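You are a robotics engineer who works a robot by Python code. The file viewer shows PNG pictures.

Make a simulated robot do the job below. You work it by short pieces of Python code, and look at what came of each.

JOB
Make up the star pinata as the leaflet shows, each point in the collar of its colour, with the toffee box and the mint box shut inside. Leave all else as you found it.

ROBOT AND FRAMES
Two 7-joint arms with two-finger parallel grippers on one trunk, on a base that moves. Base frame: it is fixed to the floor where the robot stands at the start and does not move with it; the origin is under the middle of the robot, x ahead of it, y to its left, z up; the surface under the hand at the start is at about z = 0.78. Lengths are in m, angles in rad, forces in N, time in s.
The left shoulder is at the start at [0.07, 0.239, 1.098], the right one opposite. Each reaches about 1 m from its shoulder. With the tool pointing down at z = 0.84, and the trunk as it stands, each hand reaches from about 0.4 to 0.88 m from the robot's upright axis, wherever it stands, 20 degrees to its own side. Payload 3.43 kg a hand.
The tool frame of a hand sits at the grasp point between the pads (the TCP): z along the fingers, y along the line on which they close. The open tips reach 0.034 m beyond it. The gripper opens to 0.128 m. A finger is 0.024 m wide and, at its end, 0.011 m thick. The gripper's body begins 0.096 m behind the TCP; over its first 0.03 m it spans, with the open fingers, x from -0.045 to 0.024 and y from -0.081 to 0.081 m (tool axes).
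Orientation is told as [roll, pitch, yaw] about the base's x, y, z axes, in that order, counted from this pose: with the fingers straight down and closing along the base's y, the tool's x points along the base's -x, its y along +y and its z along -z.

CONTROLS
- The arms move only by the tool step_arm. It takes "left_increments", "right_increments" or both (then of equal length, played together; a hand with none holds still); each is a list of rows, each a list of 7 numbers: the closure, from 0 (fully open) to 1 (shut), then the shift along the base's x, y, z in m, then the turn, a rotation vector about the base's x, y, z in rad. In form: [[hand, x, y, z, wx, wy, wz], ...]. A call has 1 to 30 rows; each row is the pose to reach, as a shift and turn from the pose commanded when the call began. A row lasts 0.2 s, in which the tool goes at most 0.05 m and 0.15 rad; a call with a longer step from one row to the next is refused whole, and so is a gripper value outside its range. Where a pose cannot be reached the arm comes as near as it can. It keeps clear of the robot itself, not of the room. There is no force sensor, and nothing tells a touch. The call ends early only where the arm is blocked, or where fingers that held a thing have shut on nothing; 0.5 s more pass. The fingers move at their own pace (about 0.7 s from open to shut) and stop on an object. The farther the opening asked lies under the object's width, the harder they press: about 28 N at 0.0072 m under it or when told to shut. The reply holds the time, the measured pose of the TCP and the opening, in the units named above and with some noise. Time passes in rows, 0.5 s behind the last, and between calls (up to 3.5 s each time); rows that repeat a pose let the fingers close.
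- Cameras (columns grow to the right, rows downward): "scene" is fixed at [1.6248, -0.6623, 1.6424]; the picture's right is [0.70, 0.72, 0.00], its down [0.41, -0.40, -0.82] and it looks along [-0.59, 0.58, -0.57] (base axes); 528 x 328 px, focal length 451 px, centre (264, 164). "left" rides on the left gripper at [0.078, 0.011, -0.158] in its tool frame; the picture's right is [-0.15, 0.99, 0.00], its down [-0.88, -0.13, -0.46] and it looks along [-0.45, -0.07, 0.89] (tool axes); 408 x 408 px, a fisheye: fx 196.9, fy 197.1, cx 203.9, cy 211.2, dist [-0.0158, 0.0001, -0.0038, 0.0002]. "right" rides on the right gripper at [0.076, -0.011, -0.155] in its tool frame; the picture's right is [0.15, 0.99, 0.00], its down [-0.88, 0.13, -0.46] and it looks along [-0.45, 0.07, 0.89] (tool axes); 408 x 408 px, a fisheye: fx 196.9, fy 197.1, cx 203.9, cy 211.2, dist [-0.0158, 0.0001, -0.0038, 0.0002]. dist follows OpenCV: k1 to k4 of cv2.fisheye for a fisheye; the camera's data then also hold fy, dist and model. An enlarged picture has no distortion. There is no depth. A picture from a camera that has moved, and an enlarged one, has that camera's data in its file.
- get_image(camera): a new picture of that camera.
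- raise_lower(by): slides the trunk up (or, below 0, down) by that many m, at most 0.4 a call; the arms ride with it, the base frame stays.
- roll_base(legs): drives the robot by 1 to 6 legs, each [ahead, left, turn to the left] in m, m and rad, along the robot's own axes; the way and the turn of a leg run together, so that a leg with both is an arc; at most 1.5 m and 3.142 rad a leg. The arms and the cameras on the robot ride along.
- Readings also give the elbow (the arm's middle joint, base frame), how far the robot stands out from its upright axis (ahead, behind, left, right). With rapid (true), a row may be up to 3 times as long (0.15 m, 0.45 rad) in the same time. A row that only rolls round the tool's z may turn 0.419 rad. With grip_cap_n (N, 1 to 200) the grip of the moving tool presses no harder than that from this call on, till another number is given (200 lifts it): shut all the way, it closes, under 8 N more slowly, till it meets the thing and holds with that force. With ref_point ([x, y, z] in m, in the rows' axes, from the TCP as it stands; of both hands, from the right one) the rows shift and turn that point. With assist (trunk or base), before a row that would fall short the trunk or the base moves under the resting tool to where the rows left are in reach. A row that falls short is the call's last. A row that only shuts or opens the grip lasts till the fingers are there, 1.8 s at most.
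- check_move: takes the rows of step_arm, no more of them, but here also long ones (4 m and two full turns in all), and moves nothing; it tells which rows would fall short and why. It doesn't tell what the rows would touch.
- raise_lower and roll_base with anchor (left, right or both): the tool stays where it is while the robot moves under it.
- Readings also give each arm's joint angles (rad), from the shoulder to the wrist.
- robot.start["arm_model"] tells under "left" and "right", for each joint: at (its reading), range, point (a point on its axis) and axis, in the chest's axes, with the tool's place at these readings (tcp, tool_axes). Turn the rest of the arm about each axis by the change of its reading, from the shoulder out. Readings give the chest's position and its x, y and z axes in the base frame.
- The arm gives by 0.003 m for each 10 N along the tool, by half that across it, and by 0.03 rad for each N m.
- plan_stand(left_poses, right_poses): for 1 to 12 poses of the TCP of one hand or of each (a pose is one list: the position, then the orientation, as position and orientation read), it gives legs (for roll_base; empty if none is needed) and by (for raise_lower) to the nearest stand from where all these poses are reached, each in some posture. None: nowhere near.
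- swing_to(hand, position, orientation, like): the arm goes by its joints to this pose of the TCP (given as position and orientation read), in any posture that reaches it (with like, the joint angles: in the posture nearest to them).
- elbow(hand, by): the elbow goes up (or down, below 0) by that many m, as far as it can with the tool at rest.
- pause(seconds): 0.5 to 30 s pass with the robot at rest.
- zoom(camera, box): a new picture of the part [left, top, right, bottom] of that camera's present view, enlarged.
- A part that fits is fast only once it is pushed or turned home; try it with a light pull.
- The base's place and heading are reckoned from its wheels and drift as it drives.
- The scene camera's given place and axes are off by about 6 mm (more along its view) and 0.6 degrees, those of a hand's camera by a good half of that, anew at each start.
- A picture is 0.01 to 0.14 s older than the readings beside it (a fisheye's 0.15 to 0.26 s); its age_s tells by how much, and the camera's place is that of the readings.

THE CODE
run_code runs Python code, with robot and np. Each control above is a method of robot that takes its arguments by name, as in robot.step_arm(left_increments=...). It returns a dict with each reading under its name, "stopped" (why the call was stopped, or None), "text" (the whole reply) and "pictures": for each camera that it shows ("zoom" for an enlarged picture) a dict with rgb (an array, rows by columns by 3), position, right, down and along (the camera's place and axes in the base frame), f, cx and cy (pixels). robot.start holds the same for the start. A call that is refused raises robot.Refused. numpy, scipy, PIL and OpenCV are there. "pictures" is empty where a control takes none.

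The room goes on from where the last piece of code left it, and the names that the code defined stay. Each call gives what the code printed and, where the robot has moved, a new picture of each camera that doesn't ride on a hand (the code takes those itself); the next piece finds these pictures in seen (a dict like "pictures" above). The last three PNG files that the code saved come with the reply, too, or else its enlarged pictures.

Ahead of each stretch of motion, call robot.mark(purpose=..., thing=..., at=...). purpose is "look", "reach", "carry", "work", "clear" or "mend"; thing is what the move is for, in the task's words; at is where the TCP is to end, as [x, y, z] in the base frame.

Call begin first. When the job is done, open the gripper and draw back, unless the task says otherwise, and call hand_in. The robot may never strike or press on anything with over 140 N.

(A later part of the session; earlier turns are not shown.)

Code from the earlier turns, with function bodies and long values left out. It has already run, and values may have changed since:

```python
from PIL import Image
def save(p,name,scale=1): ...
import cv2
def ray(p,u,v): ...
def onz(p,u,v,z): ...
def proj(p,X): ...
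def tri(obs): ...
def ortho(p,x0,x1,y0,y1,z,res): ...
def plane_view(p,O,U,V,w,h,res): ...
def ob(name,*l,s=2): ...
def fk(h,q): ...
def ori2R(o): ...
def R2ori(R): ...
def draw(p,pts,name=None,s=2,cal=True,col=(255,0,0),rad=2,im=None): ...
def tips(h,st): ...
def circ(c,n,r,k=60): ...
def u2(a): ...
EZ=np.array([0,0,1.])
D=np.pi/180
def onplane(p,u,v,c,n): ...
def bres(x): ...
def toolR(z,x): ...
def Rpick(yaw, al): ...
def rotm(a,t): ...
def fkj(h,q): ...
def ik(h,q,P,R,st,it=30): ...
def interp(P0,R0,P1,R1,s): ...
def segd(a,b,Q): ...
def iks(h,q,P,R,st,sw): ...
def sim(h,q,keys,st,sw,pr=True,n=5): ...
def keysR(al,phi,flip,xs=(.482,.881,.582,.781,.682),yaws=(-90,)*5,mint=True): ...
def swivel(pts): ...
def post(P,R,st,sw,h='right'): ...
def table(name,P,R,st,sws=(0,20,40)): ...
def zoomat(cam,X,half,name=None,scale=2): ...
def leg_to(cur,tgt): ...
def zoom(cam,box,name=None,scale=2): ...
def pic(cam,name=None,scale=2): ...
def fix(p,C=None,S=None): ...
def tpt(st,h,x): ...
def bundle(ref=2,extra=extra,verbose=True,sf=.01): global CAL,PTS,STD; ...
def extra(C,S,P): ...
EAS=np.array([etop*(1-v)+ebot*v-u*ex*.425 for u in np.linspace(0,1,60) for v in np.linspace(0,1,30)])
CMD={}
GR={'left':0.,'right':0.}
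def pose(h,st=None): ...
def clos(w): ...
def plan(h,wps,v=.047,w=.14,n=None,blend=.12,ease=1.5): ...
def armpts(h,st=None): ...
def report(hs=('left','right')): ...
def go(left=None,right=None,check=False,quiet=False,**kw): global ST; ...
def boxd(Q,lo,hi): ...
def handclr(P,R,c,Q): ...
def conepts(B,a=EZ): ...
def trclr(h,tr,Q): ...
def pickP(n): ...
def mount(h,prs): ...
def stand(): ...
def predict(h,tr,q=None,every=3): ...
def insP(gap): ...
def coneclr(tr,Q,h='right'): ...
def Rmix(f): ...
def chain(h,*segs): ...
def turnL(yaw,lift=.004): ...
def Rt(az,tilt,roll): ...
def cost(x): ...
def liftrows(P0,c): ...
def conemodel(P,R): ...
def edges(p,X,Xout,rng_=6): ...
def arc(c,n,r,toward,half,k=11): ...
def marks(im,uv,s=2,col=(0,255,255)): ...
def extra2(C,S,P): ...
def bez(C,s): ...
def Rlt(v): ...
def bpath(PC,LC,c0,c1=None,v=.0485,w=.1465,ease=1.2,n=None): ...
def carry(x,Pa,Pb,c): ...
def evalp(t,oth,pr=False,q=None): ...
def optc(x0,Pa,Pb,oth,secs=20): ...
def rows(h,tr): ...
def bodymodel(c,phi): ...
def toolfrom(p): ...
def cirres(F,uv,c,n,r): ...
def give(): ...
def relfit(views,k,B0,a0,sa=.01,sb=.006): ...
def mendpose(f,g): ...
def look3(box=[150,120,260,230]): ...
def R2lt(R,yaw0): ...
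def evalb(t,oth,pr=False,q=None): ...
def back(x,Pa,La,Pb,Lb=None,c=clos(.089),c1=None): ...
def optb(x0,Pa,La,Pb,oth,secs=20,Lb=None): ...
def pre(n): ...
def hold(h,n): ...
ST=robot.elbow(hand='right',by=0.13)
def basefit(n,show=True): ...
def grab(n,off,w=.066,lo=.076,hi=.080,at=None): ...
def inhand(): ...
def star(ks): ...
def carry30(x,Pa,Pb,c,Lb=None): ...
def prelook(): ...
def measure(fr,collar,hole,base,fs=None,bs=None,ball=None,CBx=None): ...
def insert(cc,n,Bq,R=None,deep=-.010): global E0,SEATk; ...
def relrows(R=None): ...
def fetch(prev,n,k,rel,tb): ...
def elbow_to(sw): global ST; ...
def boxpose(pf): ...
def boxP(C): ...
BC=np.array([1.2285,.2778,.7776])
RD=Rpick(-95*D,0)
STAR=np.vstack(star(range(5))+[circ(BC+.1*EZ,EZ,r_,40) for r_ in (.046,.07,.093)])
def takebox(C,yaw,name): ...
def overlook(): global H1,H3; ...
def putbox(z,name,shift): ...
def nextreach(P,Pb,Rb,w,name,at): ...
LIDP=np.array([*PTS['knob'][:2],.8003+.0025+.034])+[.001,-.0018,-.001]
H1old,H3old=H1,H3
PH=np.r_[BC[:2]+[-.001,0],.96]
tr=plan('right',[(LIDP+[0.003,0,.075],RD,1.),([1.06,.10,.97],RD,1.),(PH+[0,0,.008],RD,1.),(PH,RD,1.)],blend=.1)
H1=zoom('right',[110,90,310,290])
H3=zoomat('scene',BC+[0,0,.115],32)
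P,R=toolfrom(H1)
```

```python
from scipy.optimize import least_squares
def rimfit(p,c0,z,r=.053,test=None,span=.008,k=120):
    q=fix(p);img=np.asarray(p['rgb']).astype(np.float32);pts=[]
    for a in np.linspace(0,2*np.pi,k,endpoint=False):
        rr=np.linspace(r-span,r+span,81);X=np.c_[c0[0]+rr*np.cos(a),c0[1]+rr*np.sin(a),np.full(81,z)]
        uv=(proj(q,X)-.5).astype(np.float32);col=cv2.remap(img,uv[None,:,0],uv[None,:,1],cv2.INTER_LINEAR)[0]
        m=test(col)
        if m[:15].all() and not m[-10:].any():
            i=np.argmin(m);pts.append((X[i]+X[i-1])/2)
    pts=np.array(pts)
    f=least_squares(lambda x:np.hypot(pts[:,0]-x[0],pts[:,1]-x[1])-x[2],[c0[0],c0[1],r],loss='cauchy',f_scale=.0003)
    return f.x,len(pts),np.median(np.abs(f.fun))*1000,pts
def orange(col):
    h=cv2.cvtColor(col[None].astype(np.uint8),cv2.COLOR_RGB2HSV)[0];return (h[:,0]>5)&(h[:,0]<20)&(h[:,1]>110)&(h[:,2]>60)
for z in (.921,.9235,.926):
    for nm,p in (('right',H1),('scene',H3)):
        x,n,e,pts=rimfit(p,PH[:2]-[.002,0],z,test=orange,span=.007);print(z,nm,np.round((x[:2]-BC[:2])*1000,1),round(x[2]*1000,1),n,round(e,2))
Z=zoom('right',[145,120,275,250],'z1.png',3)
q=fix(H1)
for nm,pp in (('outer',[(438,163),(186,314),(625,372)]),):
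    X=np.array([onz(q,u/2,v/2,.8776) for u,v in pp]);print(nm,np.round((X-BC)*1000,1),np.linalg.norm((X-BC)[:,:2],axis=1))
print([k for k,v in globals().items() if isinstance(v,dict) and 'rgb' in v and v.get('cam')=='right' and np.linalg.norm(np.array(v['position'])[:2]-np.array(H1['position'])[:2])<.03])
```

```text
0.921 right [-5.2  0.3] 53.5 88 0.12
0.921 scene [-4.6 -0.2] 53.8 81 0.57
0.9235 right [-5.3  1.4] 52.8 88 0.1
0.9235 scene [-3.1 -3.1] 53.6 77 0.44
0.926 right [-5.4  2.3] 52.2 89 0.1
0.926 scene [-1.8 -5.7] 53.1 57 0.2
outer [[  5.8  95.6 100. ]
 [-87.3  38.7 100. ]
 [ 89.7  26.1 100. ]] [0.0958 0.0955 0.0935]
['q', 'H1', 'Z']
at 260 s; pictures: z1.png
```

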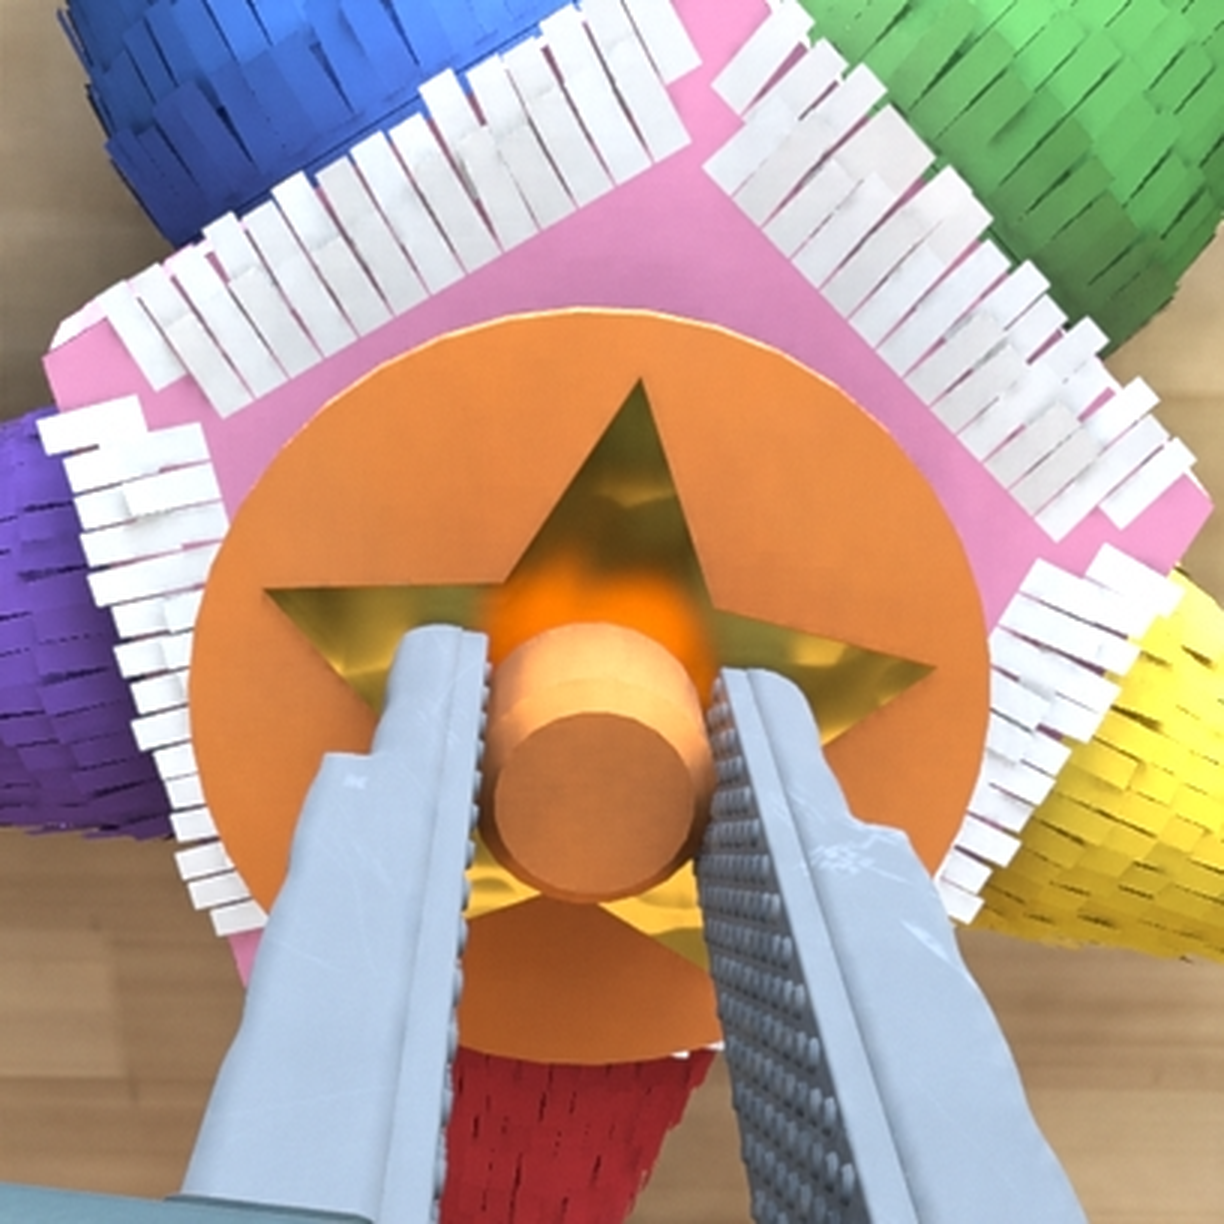

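```python
q=fix(Z)
P_=[(0,+1,(224,418)),(0,-1,(691,143)),(-1,+1,(704,166)),(-1,-1,(1057,542)),(-2,+1,(1037,558)),(1,-1,(199,423))]
for zt in (.8766,.8780,.8795):
    X=np.array([onz(q,u/3,v/3,zt)[:2] for _,_,(u,v) in P_])
    def res(x):
        o=[]
        for (k,s,_),y in zip(P_,X):
            a=x[2]+k*72*D;n=np.array([np.cos(a),np.sin(a)]);t=np.array([-n[1],n[0]]);o+=list(x[:2]+x[3]*n+s*x[4]*t-y)
        return o
    f=least_squares(res,[BC[0],BC[1],122*D,.058,.04]);print(zt,np.round((f.x[:2]-BC[:2])*1000,1),f.x[2]/D,f.x[3:],np.round(np.array(f.fun)*1000,1))
for z in (.922,.9235,.925):
    x,n,e,pts=rimfit(Z,PH[:2]-[.004,0],z,test=orange,span=.006);print(z,np.round((x[:2]-BC[:2])*1000,1),round(x[2]*1000,1),n,round(e,2))
print((toolfrom(Z)[0]-CMD['right'][0])*1000)
# triangulate star tips between scene and right
S_=zoomat('scene',BC+[0,0,.125],28,'z3.png',3)
def tri(obs):
    A=np.zeros((3,3));b=np.zeros(3)
    for p,u,v in obs:
        o,d=ray(fix(p),u,v);d=d/np.linalg.norm(d);M=np.eye(3)-np.outer(d,d);A+=M;b+=M@o
    return np.linalg.solve(A,b)
for a,b in (((264,590),(353,235)),((938,667),(707,289))):
    print((tri([(Z,a[0]/3,a[1]/3),(H3,b[0]/2,b[1]/2)])-BC)*1000)
def dark(col): return col.max(1)<105
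for z in (.8766,.8776,.8786):
    x,n,e,pts=rimfit(S_,BC[:2],z,r=.0456,test=dark,span=.004);print('open',z,np.round((x[:2]-BC[:2])*1000,1),round(x[2]*1000,1),n,round(e,2))
```

```text
0.8766 [-0.5  1.6] 120.47185515248255 [0.0559 0.0392] [-1.4  0.6 -0.2 -1.3 -0.   1.3 -1.5 -0.3  1.6  0.2  1.5 -0.5]
0.878 [-0.5  2.1] 120.4718551605188 [0.0556 0.039 ] [-1.4  0.6 -0.2 -1.3 -0.   1.3 -1.5 -0.3  1.6  0.2  1.5 -0.5]
0.8795 [-0.6  2.6] 120.47185520549026 [0.0553 0.0388] [-1.4  0.6 -0.2 -1.3 -0.   1.3 -1.5 -0.3  1.6  0.2  1.5 -0.5]
0.922 [-5.3  0.6] 53.4 89 0.09
0.9235 [-5.3  1.2] 53.0 89 0.09
0.925 [-5.4  1.7] 52.7 89 0.13
[-2.6895  1.1466  0.9324]
[-55.7469   5.7854 110.2677]
[ 39.7134  11.8156 144.3891]
open 0.8766 [-0.7  1.9] 45.7 78 0.09
open 0.8776 [-0.1  0.8] 45.7 76 0.07
open 0.8786 [ 0.5 -0.4] 45.6 76 0.07
at 260 s; pictures: z3.png
```

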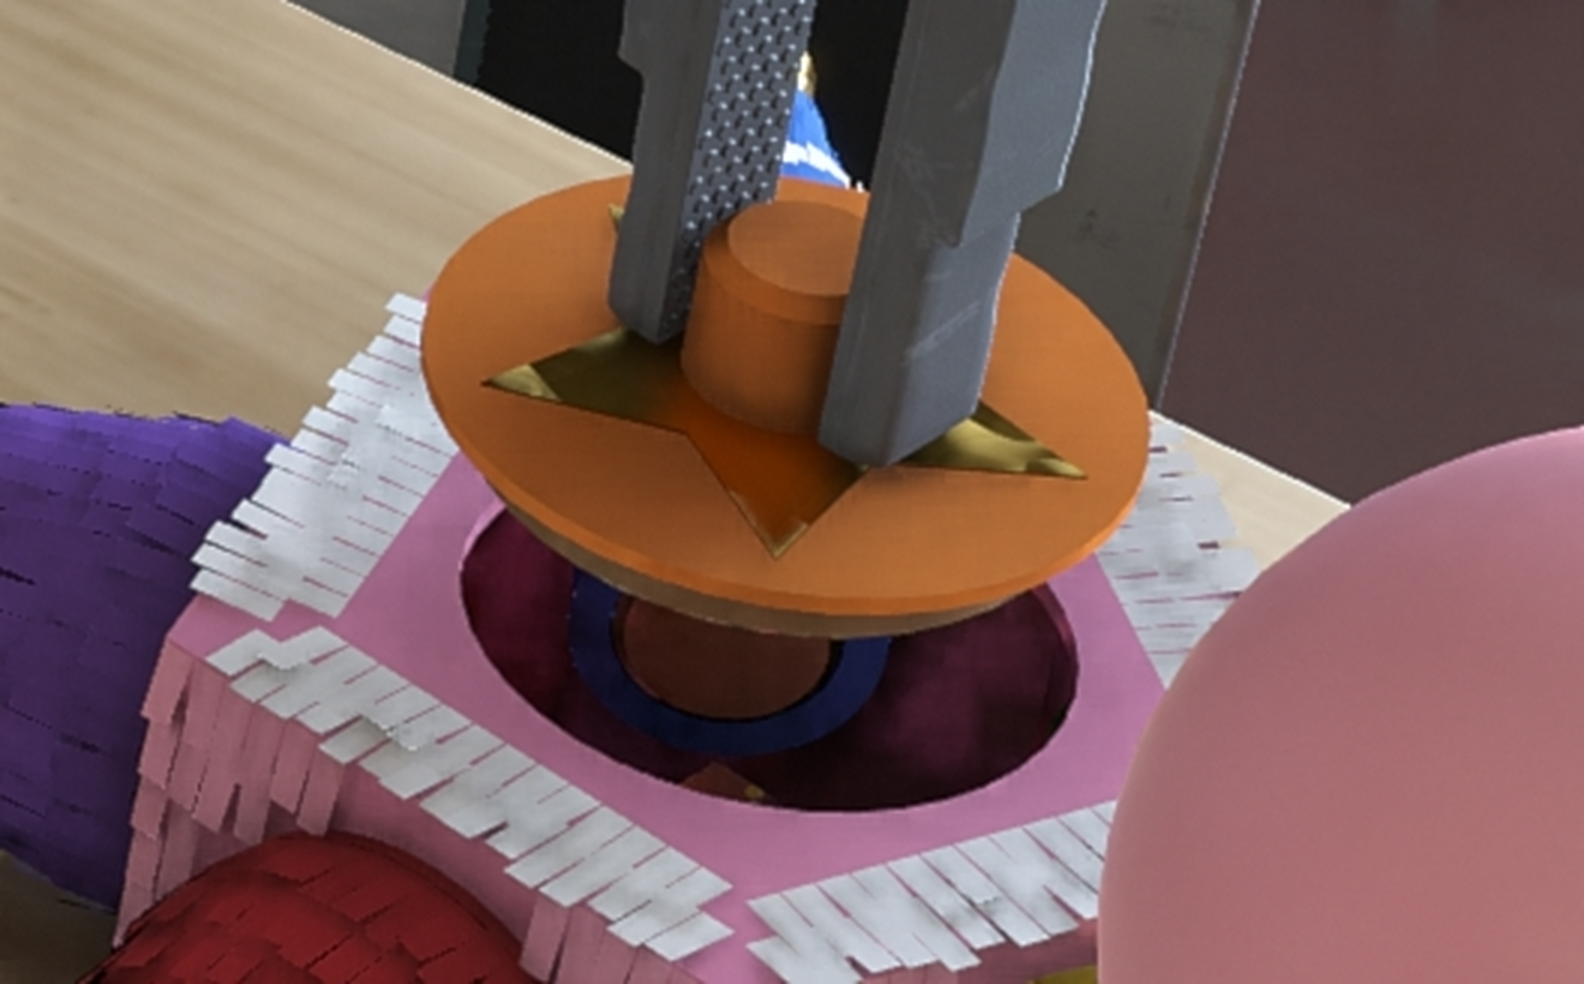

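```python
for zt in (.8766,.8780,.8795):
    X=np.array([onz(q,u/3,v/3,zt)[:2] for _,_,(u,v) in P_])
    def res(x):
        o=[]
        for (k,s,_),y in zip(P_,X):
            a=x[2]+k*72*D;n=np.array([np.cos(a),np.sin(a)]);t=np.array([-n[1],n[0]]);o+=list(x[:2]+x[3]*n+(s*x[4]+x[5])*t-y)
        return o
    f=least_squares(res,[BC[0],BC[1],122*D,.058,.04,0]);print(zt,np.round((f.x[:2]-BC[:2])*1000,1),f.x[2]/D,f.x[3:],np.round(np.array(f.fun)*1000,1))
# lid star tips: scene (3 tips) and right (3 tips)
def starfit(p,pts,s,z):
    X=np.array([onz(fix(p),u/s,v/s,z)[:2] for _,(u,v) in pts])
    f=least_squares(lambda x:np.concatenate([x[:2]+x[3]*np.array([np.cos(x[2]+k*72*D),np.sin(x[2]+k*72*D)])-y for (k,_),y in zip(pts,X)]),[BC[0],BC[1],86*D,.046])
    return np.round((f.x[:2]-BC[:2])*1000,1),round(f.x[2]/D,1),round(f.x[3]*1000,1),np.round(np.abs(f.fun).max()*1000,2)
for z in (.921,.922,.9235,.925):
    print(z,'right',starfit(Z,[(0,(641,375)),(1,(264,590)),(-1,(938,667))],3,z),'scene',starfit(S_,[(2,(480,384)),(3,(778,558)),(4,(1087,478)),(1,(610,203))],3,z))
```

```text
0.8766 [-0.4  1.6] 122.24272219797948 [ 0.0559  0.0392 -0.0026] [-0.   0.  -0.   0.2 -0.2 -0.1 -0.1  0.   0.2 -0.1  0.1  0.1]
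0.878 [-0.5  2.1] 122.24272219218568 [ 0.0555  0.039  -0.0026] [-0.   0.  -0.   0.2 -0.2 -0.1 -0.1  0.   0.2 -0.1  0.1  0.1]
0.8795 [-0.6  2.6] 122.24272220117065 [ 0.0552  0.0388 -0.0025] [-0.   0.  -0.   0.2 -0.2 -0.1 -0.1  0.   0.2 -0.1  0.1  0.1]
0.921 right (array([-5. , -0.1]), np.float64(86.5), np.float64(46.9), np.float64(0.11)) scene (array([-5.8,  1.5]), np.float64(86.2), np.float64(46.3), np.float64(0.46))
0.922 right (array([-5.1,  0.3]), np.float64(86.5), np.float64(46.7), np.float64(0.11)) scene (array([-5.2,  0.2]), np.float64(86.2), np.float64(46.2), np.float64(0.46))
0.9235 right (array([-5.1,  0.9]), np.float64(86.5), np.float64(46.3), np.float64(0.11)) scene (array([-4.2, -1.7]), np.float64(86.2), np.float64(46.1), np.float64(0.46))
0.925 right (array([-5.2,  1.5]), np.float64(86.5), np.float64(46.0), np.float64(0.11)) scene (array([-3.2, -3.5]), np.float64(86.2), np.float64(46.0), np.float64(0.46))
at 260 s; pictures: none, as the robot has not moved
```

```python
P1=PH+[.0042,.001,-.024]
go(right=plan('right',[(P1,RD,1.)],n=3))
Z=zoom('right',[145,120,275,250],'z1.png',3);S_=zoomat('scene',BC+[0,0,.125],28,'z3.png',3);print((toolfrom(Z)[0]-CMD['right'][0])*1000)
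```

```text
left P [1.4217 0.472  1.0614] err mm [1.7 2.  1.4] rot [0.001 0.003 0.001] w 0.1279 q [1.087, 1.031, -1.147, 2.108, 1.361, -1.691, 0.852] sw -169 clr 0.578
right P [1.2295 0.2805 0.9357] err mm [-2.2  1.7 -0.3] rot [0.003 0.001 0.001] w 0.0285 q [1.246, 0.08, -1.616, 1.356, 1.269, -1.431, 1.813] sw -7 clr 0.174
t 261.1 stopped None chest [0.9224, 0.792, 1.3682] base [0.9183, 0.7939, -1.146]
[-0.477   2.2052  0.3503]
at 261 s; pictures: scene, z1.png, z3.png
```

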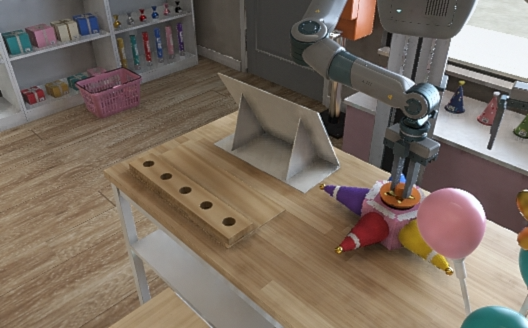

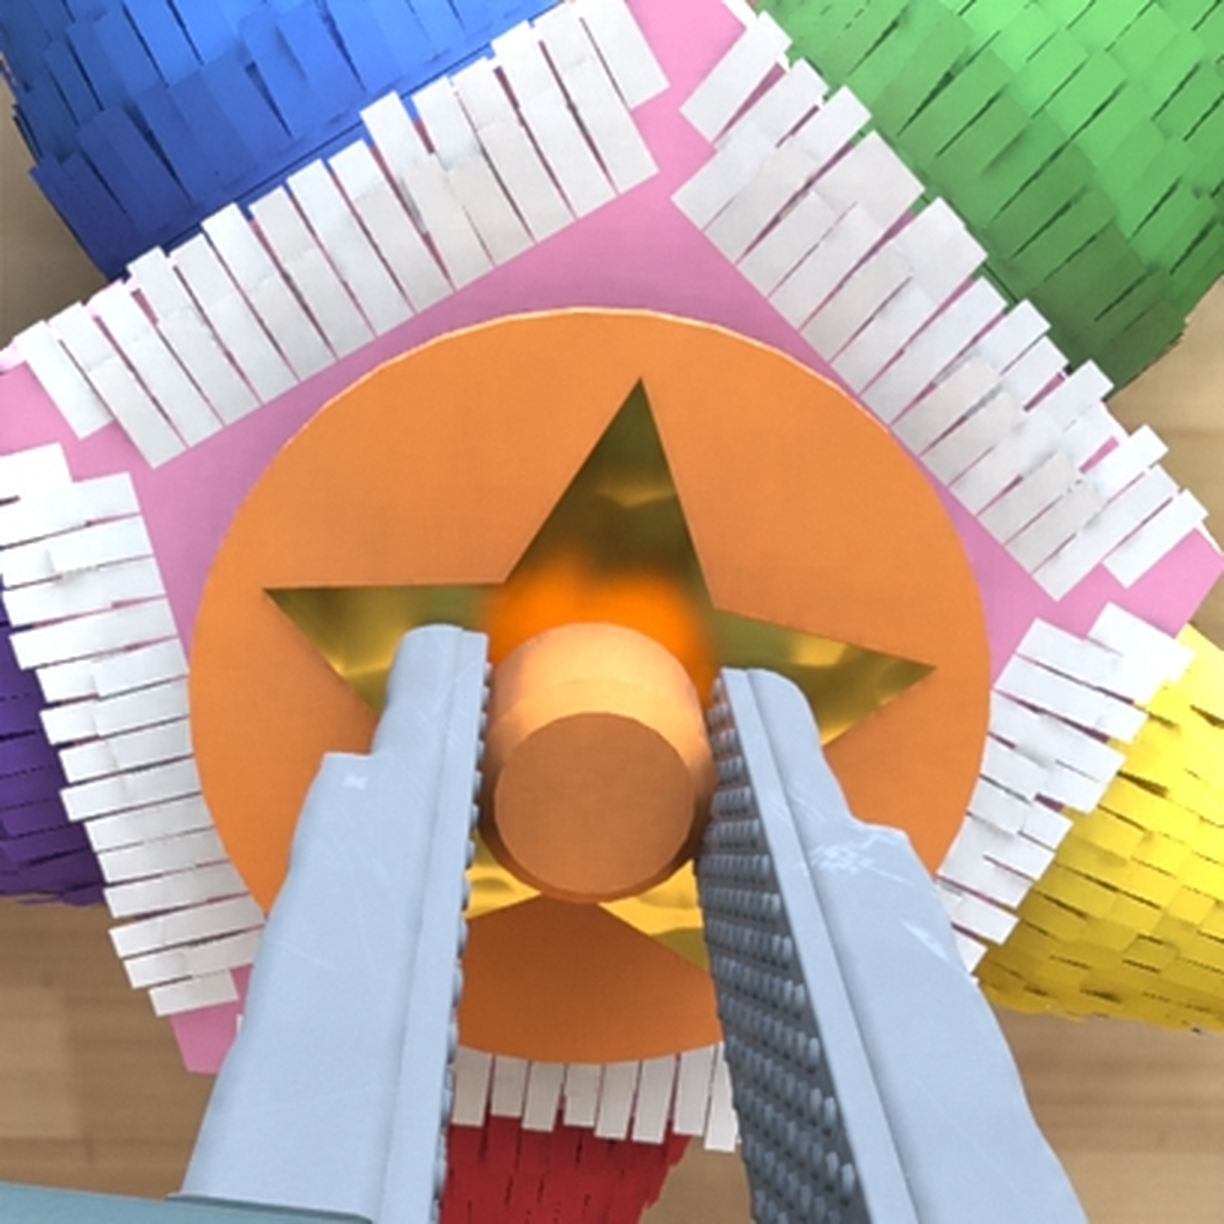

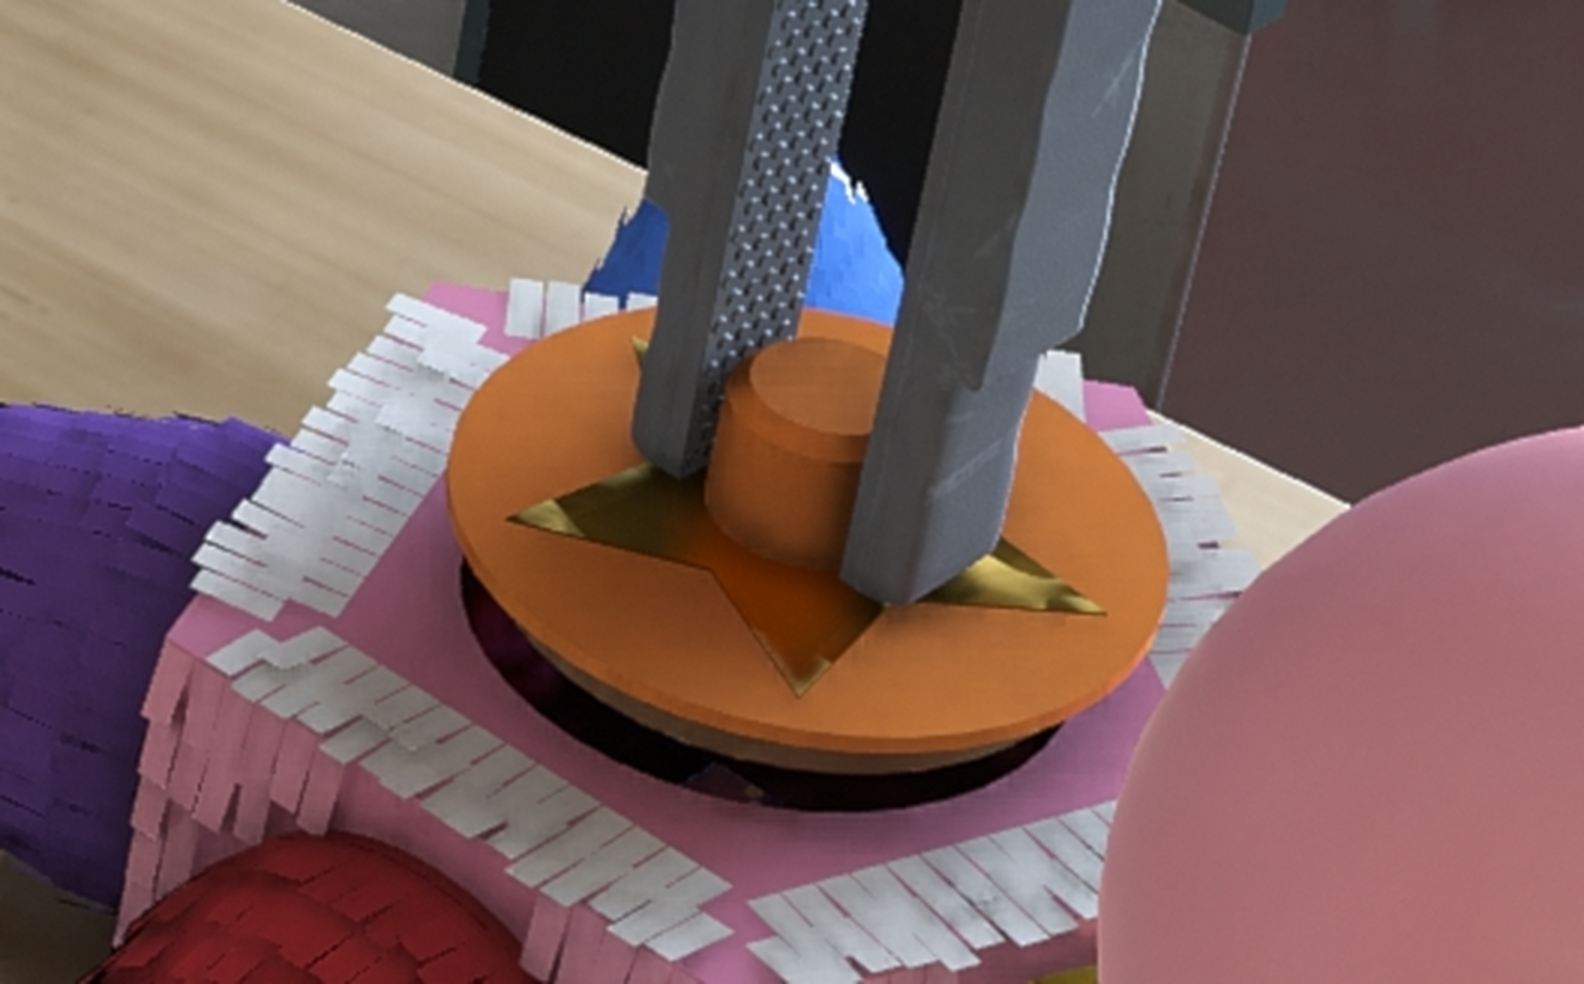

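```python
def pentfit(p,pts,s,zt):
    X=np.array([onz(fix(p),u/s,v/s,zt)[:2] for (u,v) in pts])
    def res(x):
        o=[]
        for (k,sg,_),y in zip(P_,X):
            a=x[2]+k*72*D;n=np.array([np.cos(a),np.sin(a)]);t=np.array([-n[1],n[0]]);o+=list(x[:2]+x[3]*n+(sg*x[4]+x[5])*t-y)
        return o
    f=least_squares(res,[BC[0],BC[1],122*D,.058,.04,0]);return np.round((f.x[:2]-BC[:2])*1000,1),round(f.x[2]/D,1),np.round(f.x[3:]*1000,2),round(np.abs(f.fun).max()*1000,2)
for zt in (.8766,.878): print(zt,pentfit(Z,[(154,468),(659,173),(672,196),(1057,601),(1035,618),(129,474)],3,zt))
for z in (.897,.898,.899):
    print(z,'right',starfit(Z,[(0,(641,375)),(1,(264,590)),(-1,(938,667))],3,z),'scene',starfit(S_,[(2,(506,520)),(3,(800,697)),(4,(1107,614)),(1,(633,336))],3,z))
```

```text
0.8766 (array([0. , 1.9]), np.float64(122.3), array([55.29, 38.88, -2.42]), np.float64(0.29))
0.878 (array([-0. ,  2.4]), np.float64(122.3), array([54.95, 38.64, -2.4 ]), np.float64(0.28))
0.897 right (array([1.3, 2.2]), np.float64(86.7), np.float64(46.8), np.float64(0.11)) scene (array([0.5, 4.9]), np.float64(86.3), np.float64(46.3), np.float64(0.38))
0.898 right (array([1.2, 2.6]), np.float64(86.7), np.float64(46.5), np.float64(0.11)) scene (array([1.1, 3.7]), np.float64(86.3), np.float64(46.3), np.float64(0.38))
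0.899 right (array([1.2, 3. ]), np.float64(86.7), np.float64(46.3), np.float64(0.11)) scene (array([1.7, 2.4]), np.float64(86.3), np.float64(46.2), np.float64(0.38))
at 261 s; pictures: none, as the robot has not moved
```

```python
XY=P1[:2]+[-.0013,-.0008]
robot.mark(purpose='work',thing='lid',at=[float(XY[0]),float(XY[1]),.9175])
go(right=[(np.r_[XY,z],RD,1.) for z in (.932,.926,.920,.915,.9115,.9095)])
Z=zoom('right',[145,120,275,250],'z1.png',3);S_=zoomat('scene',BC+[0,0,.125],28,'z3.png',3);print((toolfrom(Z)[0]-CMD['right'][0])*1000)
Zp,Sp=Z,S_; Wp=zoomat('scene',BC+[0,0,.04],62)
```

```text
left P [1.4203 0.473  1.0624] err mm [0.3 3.  2.4] rot [0.    0.002 0.001] w 0.1279 q [1.086, 1.031, -1.148, 2.105, 1.36, -1.689, 0.848] sw -169 clr 0.577
right P [1.2284 0.2791 0.9194] err mm [-2.   1.1  9.9] rot [0.002 0.001 0.   ] w 0.0285 q [1.22, 0.073, -1.623, 1.319, 1.248, -1.41, 1.791] sw -7 clr 0.164
t 262.5 stopped None chest [0.9199, 0.793, 1.369] base [0.9182, 0.7939, -1.146]
[-0.8342  1.7218  9.5807]
at 263 s; pictures: scene, z1.png, z3.png
```

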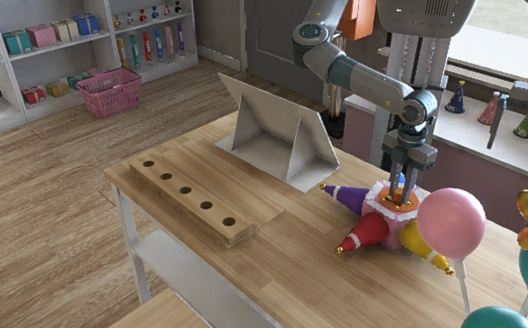

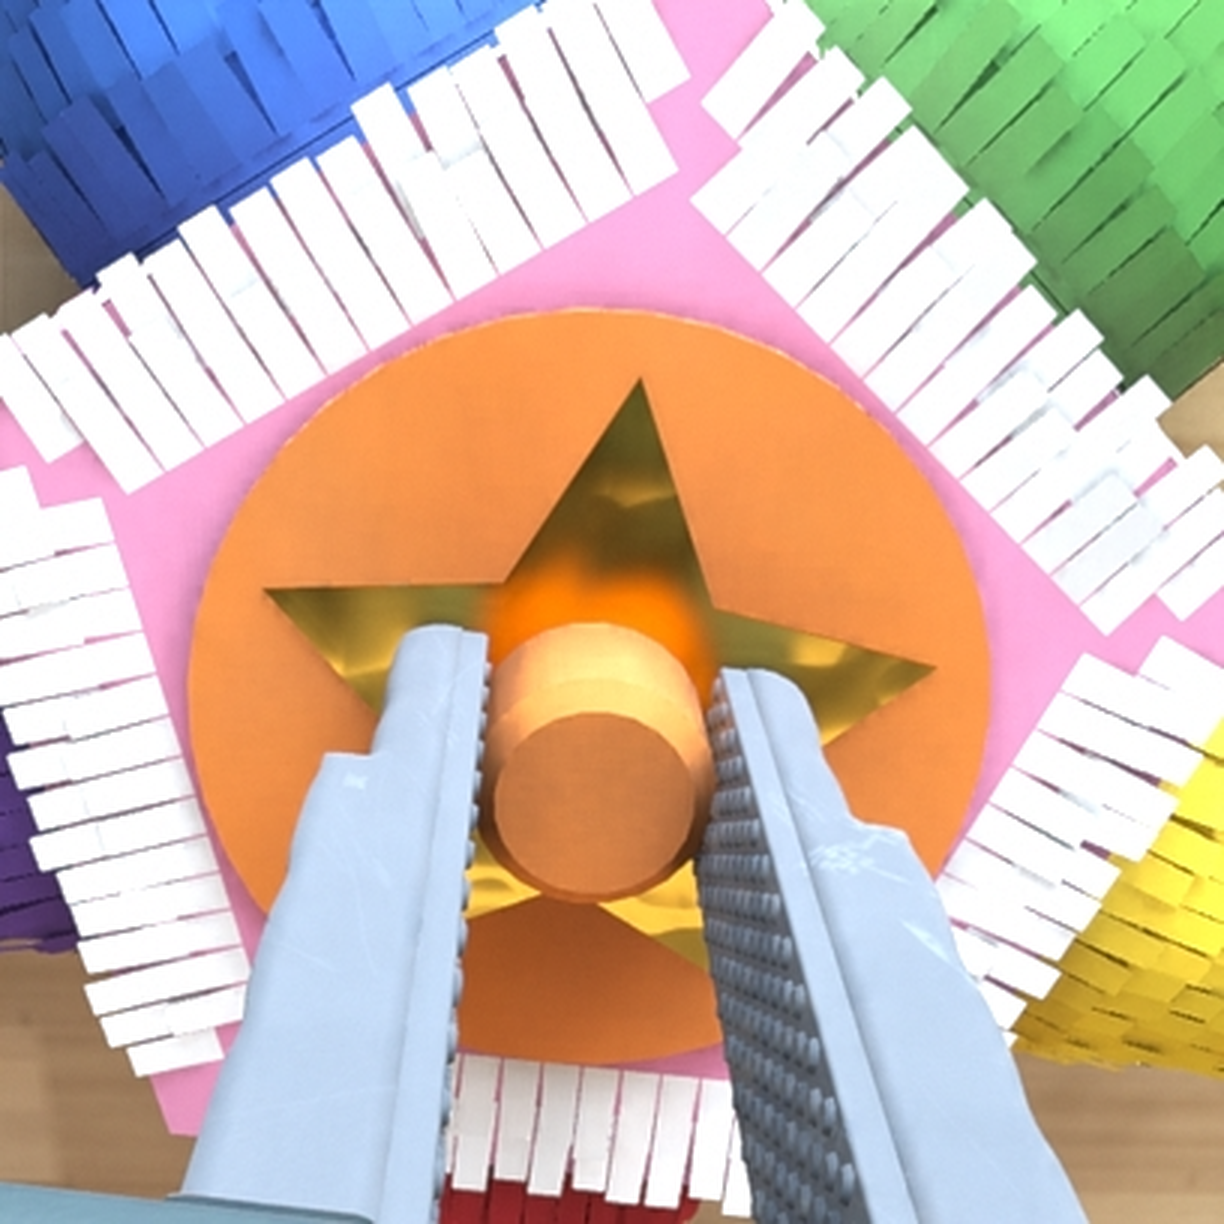

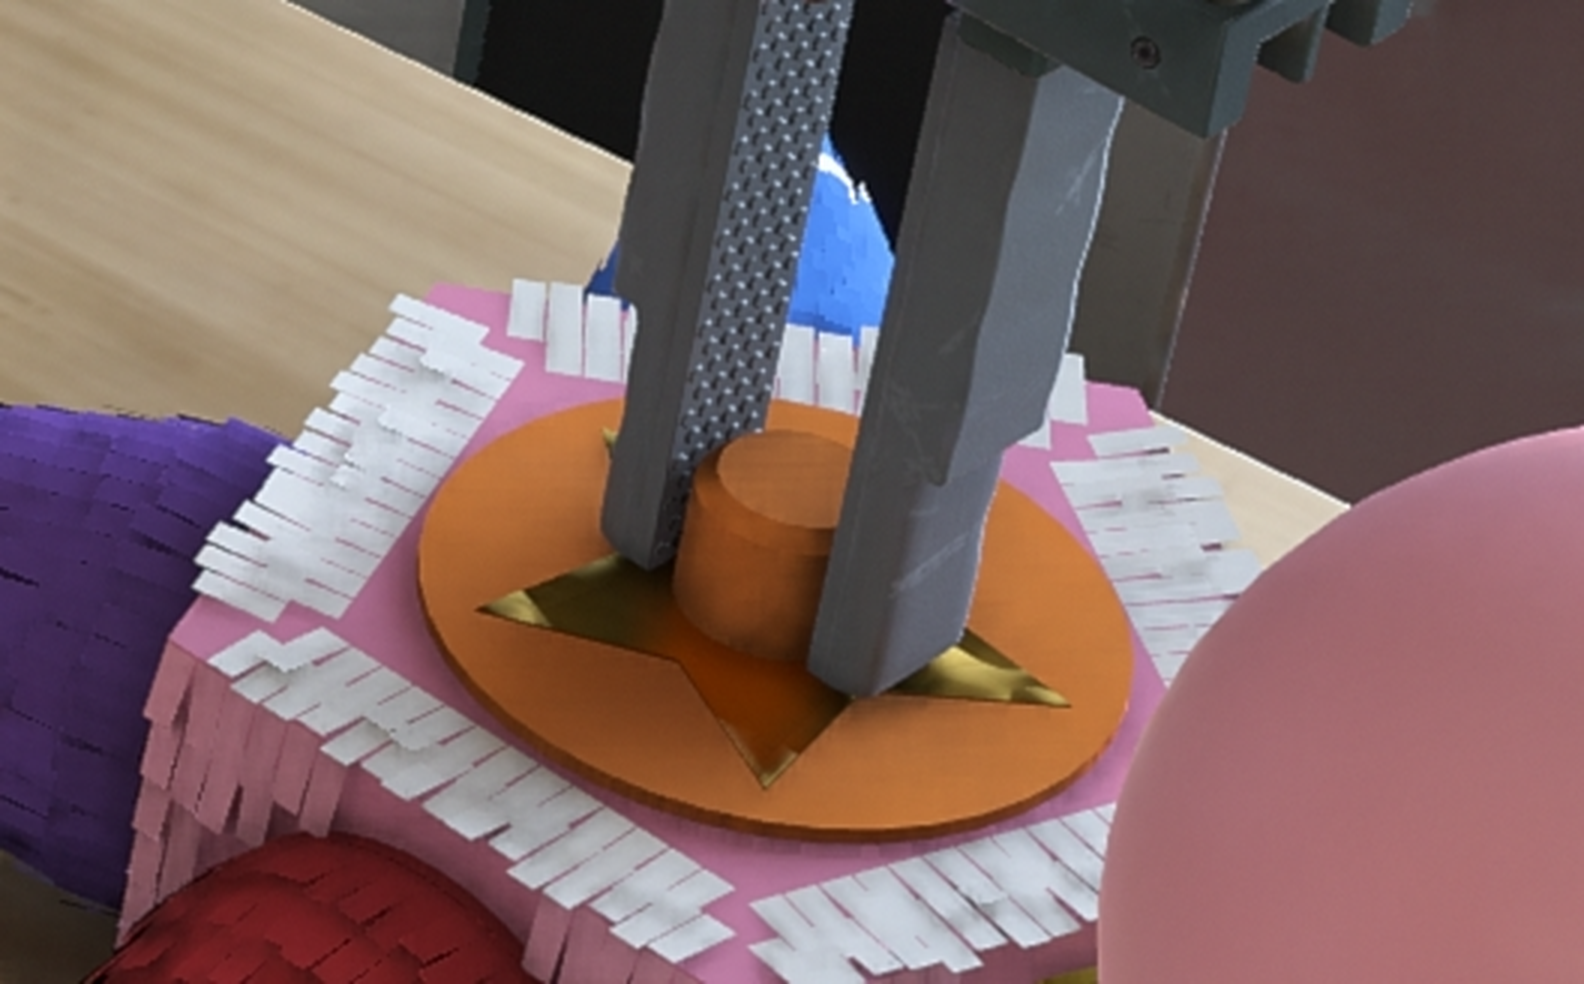

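```python
robot.mark(purpose='work',thing='lid',at=[float(XY[0]),float(XY[1]),.9235])
go(right=[(np.r_[XY,z],RD,1.) for z in (.917,.921,.9235)])
Z=zoom('right',[145,120,275,250],'z1.png',2);S_=zoomat('scene',BC+[0,0,.125],28,'z3.png',3);print((toolfrom(Z)[0]-CMD['right'][0])*1000)
def shift(a,b,box):
    g=lambda p:cv2.cvtColor(np.asarray(p['rgb']).astype(np.uint8),cv2.COLOR_RGB2GRAY)
    l,t,r,bt=box;m=cv2.matchTemplate(cv2.resize(g(b),None,fx=3,fy=3),cv2.resize(g(a),None,fx=3,fy=3)[t:bt,l:r],cv2.TM_CCOEFF_NORMED);_,s,_,loc=cv2.minMaxLoc(m);return loc[0]-l,loc[1]-t,round(s,2)
print('scene body',shift(Sp,S_,(200,560,420,780)),'lid',shift(Sp,S_,(690,690,860,800)))
print('hand cam body',shift(Zp,Z,(40,380,180,560)),shift(Zp,Z,(1020,540,1190,720)))
```

```text
left P [1.4219 0.4717 1.062 ] err mm [1.9 1.7 2. ] rot [0.    0.002 0.001] w 0.1279 q [1.086, 1.033, -1.148, 2.11, 1.36, -1.689, 0.852] sw -169 clr 0.579
right P [1.2289 0.2783 0.9242] err mm [-1.5  0.3  0.7] rot [0.003 0.001 0.001] w 0.0285 q [1.234, 0.079, -1.632, 1.337, 1.26, -1.41, 1.803] sw -7 clr 0.169
t 263.6 stopped None chest [0.9216, 0.793, 1.3707] base [0.9183, 0.7939, -1.146]
[-1.7916  2.7752  0.5185]
scene body (11, -23, 0.99) lid (12, -24, 1.0)
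hand cam body (0, 0, 1.0) (0, 0, 0.99)
at 264 s; pictures: scene, z1.png, z3.png
```

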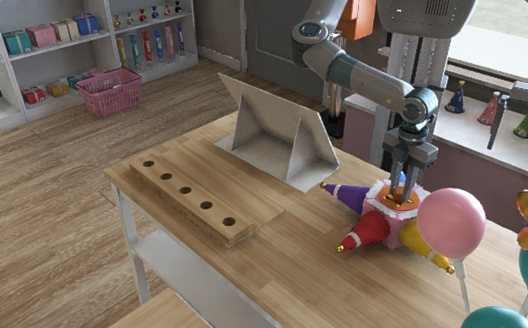

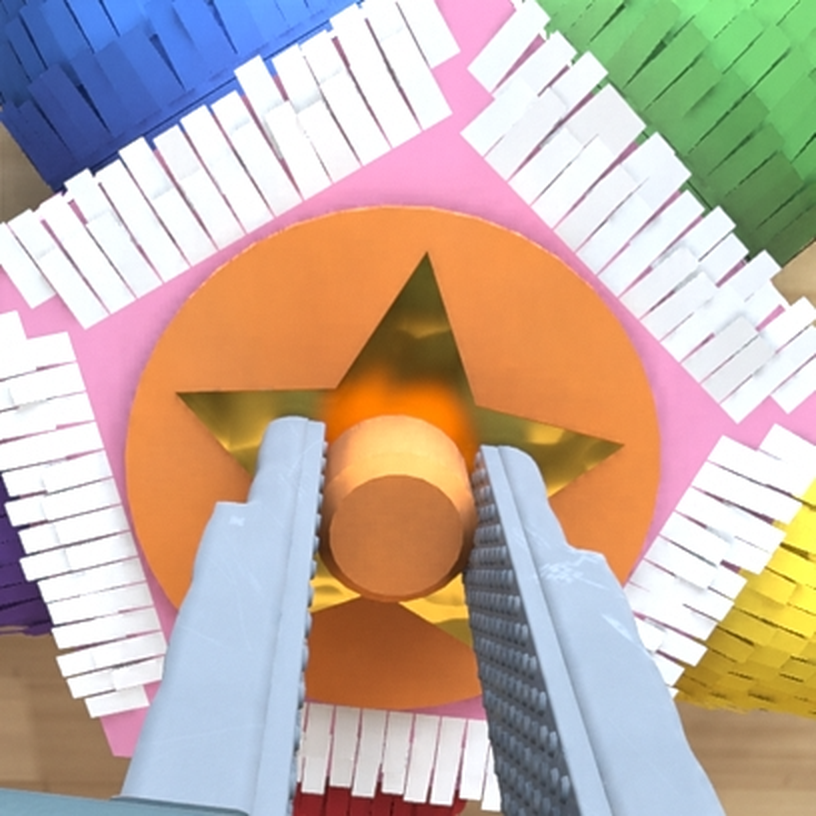

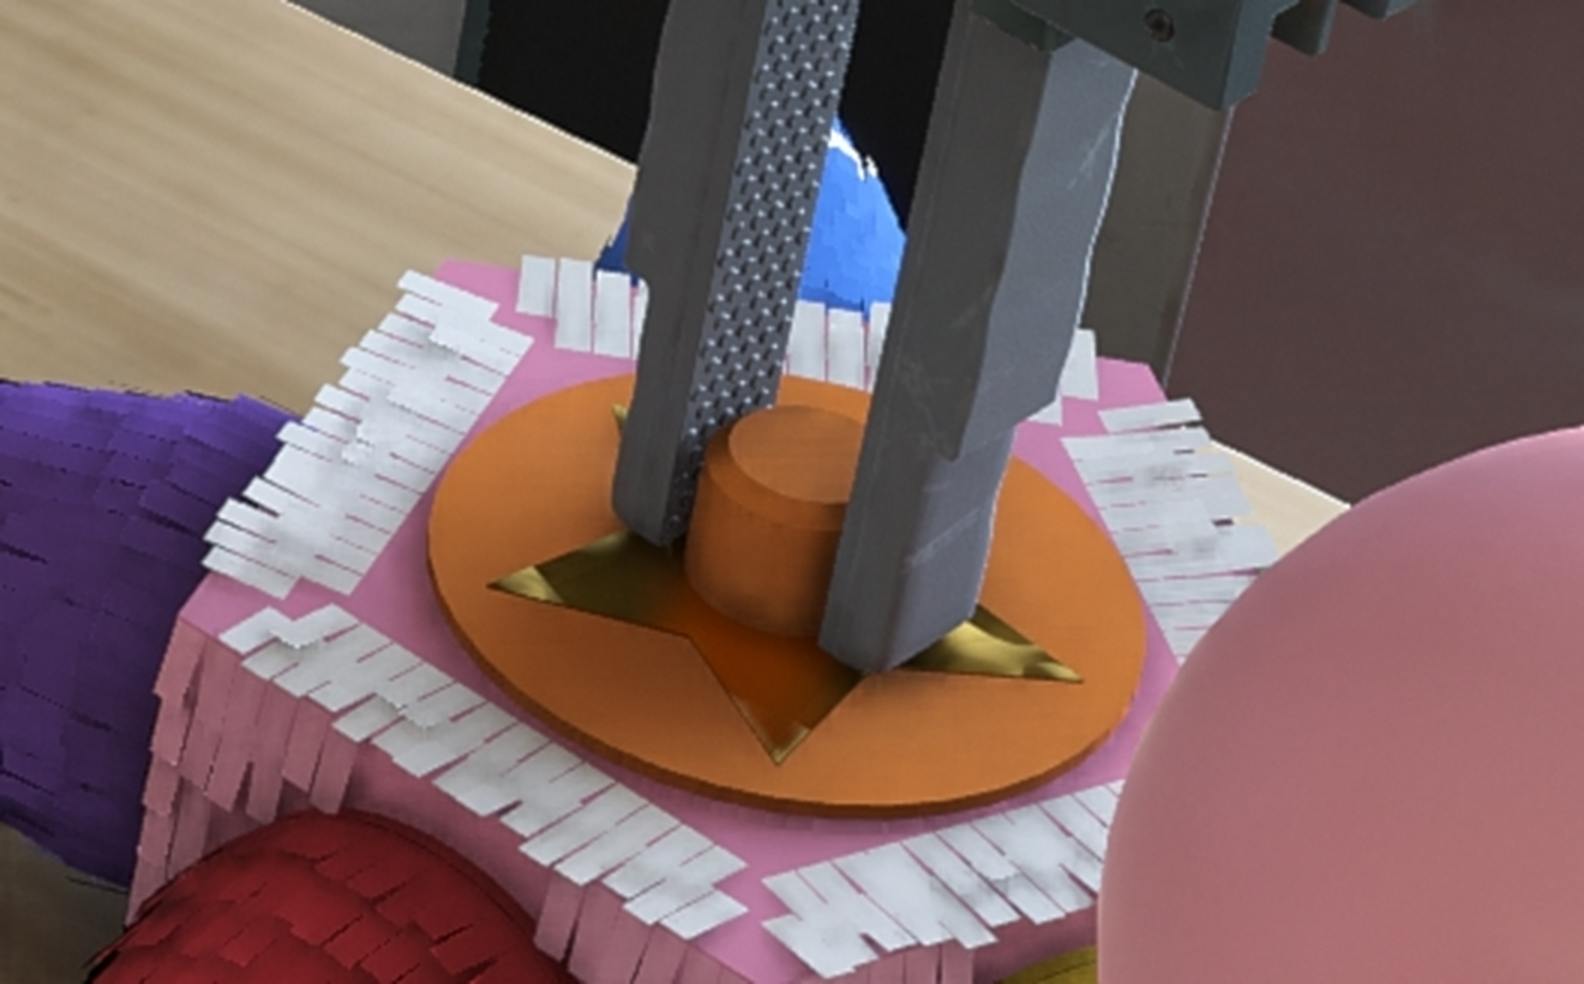

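```python
robot.mark(purpose='work',thing='lid',at=[float(XY[0]),float(XY[1]),.9175])
go(right=[(np.r_[XY,z],RD,1.) for z in (.920,.9172)],quiet=True)
PE=np.r_[XY+[-.03,.02],1.07]
robot.mark(purpose='clear',thing='lid',at=[float(x) for x in PE])
t0=[(CMD['right'][0],RD,clos(.055))]
g0=GR['right'];GR['right']=clos(.055)
t1=plan('right',[(np.r_[XY,.98],RD,clos(.09)),(PE,RD,0.)],blend=.06);GR['right']=g0
print(np.round([t[0] for t in t1],3))
go(right=t0+t1)
pic('right','r.png');zoomat('scene',BC+[0,0,.04],70,'s.png');pic('left','l.png');
```

```text
[[1.23  0.278 0.932]
 [1.228 0.279 0.975]
 [1.218 0.286 1.016]
 [1.205 0.295 1.057]
 [1.2   0.298 1.07 ]]
left P [1.4221 0.4714 1.0615] err mm [2.1 1.4 1.5] rot [0.001 0.003 0.001] w 0.1279 q [1.086, 1.031, -1.148, 2.108, 1.36, -1.689, 0.85] sw -169 clr 0.579
right P [1.1988 0.3003 1.07  ] err mm [-1.6  2.3  0. ] rot [-0.001 -0.003  0.001] w 0.1279 q [1.408, 0.173, -1.513, 1.644, 1.407, -1.606, 1.972] sw -7 clr 0.259
t 266.3 stopped None chest [0.9216, 0.793, 1.3703] base [0.9183, 0.7939, -1.146]
at 266 s; pictures: scene, r.png, s.png, l.png
```

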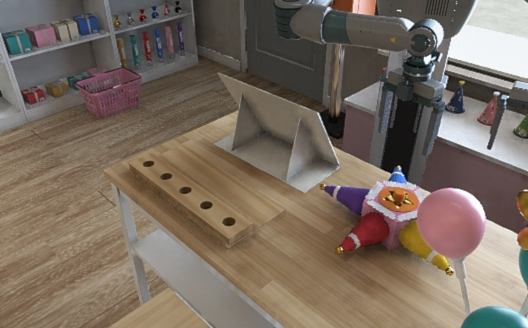

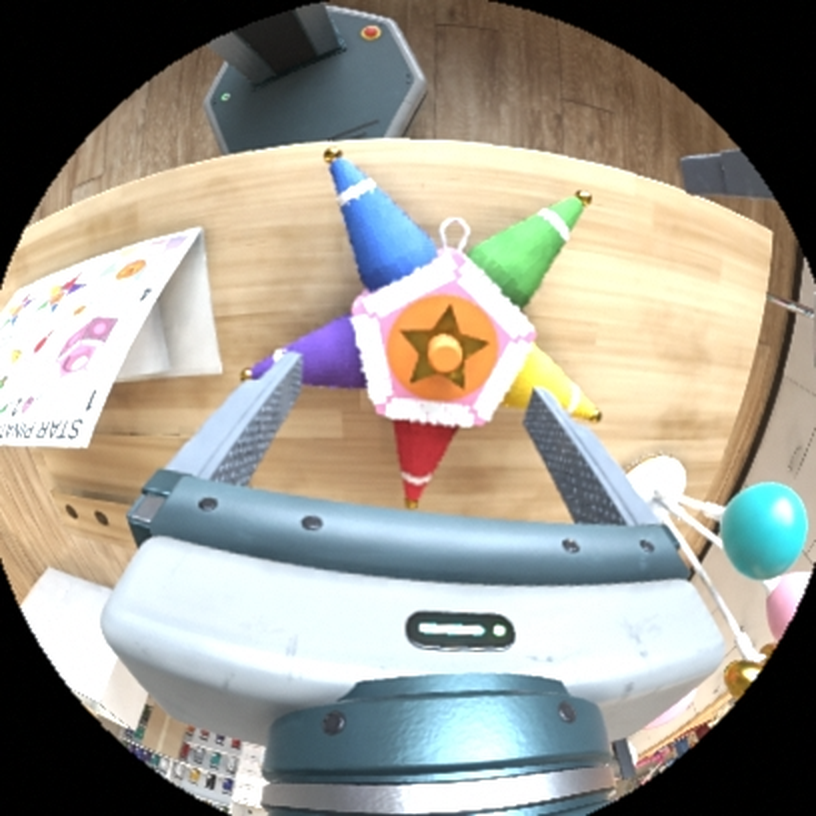

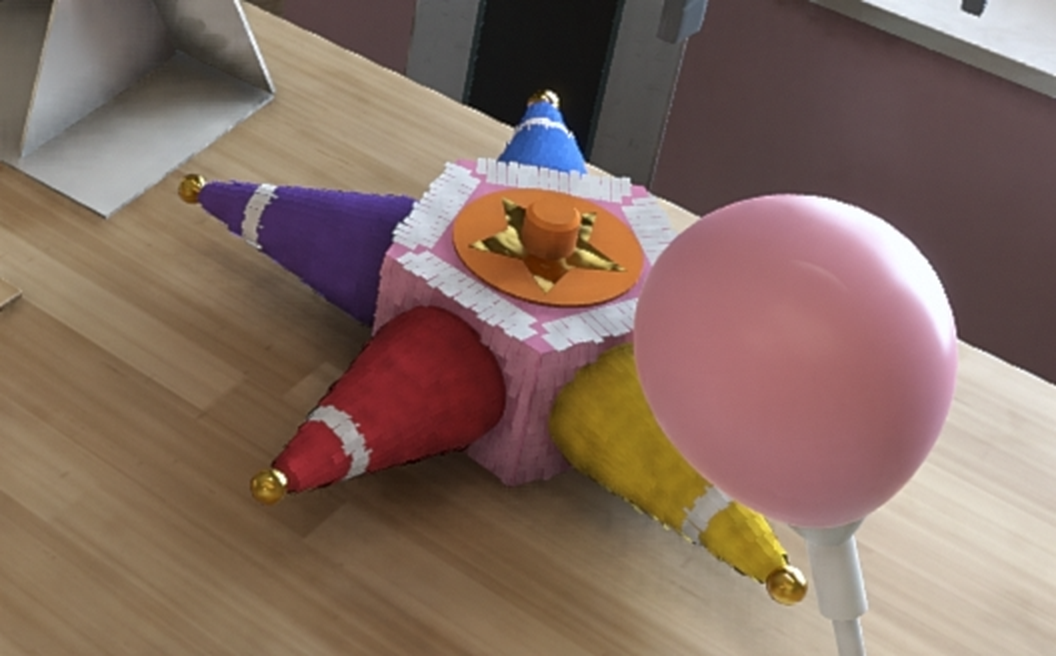

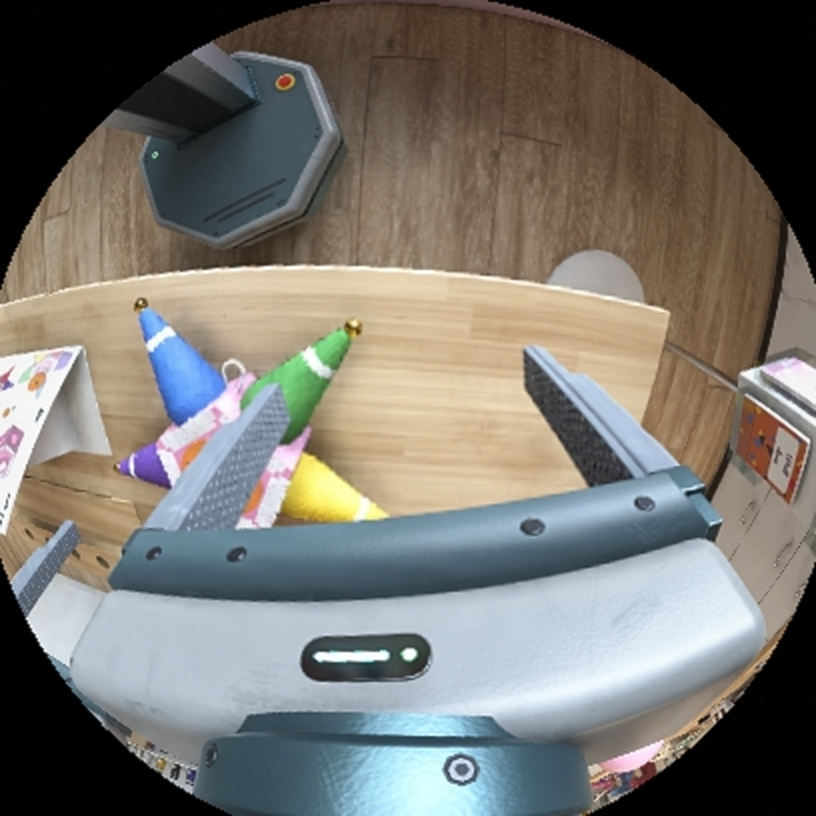

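```python
a=np.asarray(robot.start['pictures']['scene']['rgb']).astype(np.uint8);b=np.asarray(pic('scene')['rgb']).astype(np.uint8)
Image.fromarray(np.vstack([a,b])).resize((1056,1312),Image.LANCZOS).save('cmp.png')
Image.fromarray(np.clip(np.abs(a.astype(int)-b).max(2)*3,0,255).astype(np.uint8)).resize((1056,656)).save('diff.png')
zoom('right',[115,65,315,265],'top.png',2);
```

```text
at 266 s; pictures: cmp.png, diff.png, top.png
```

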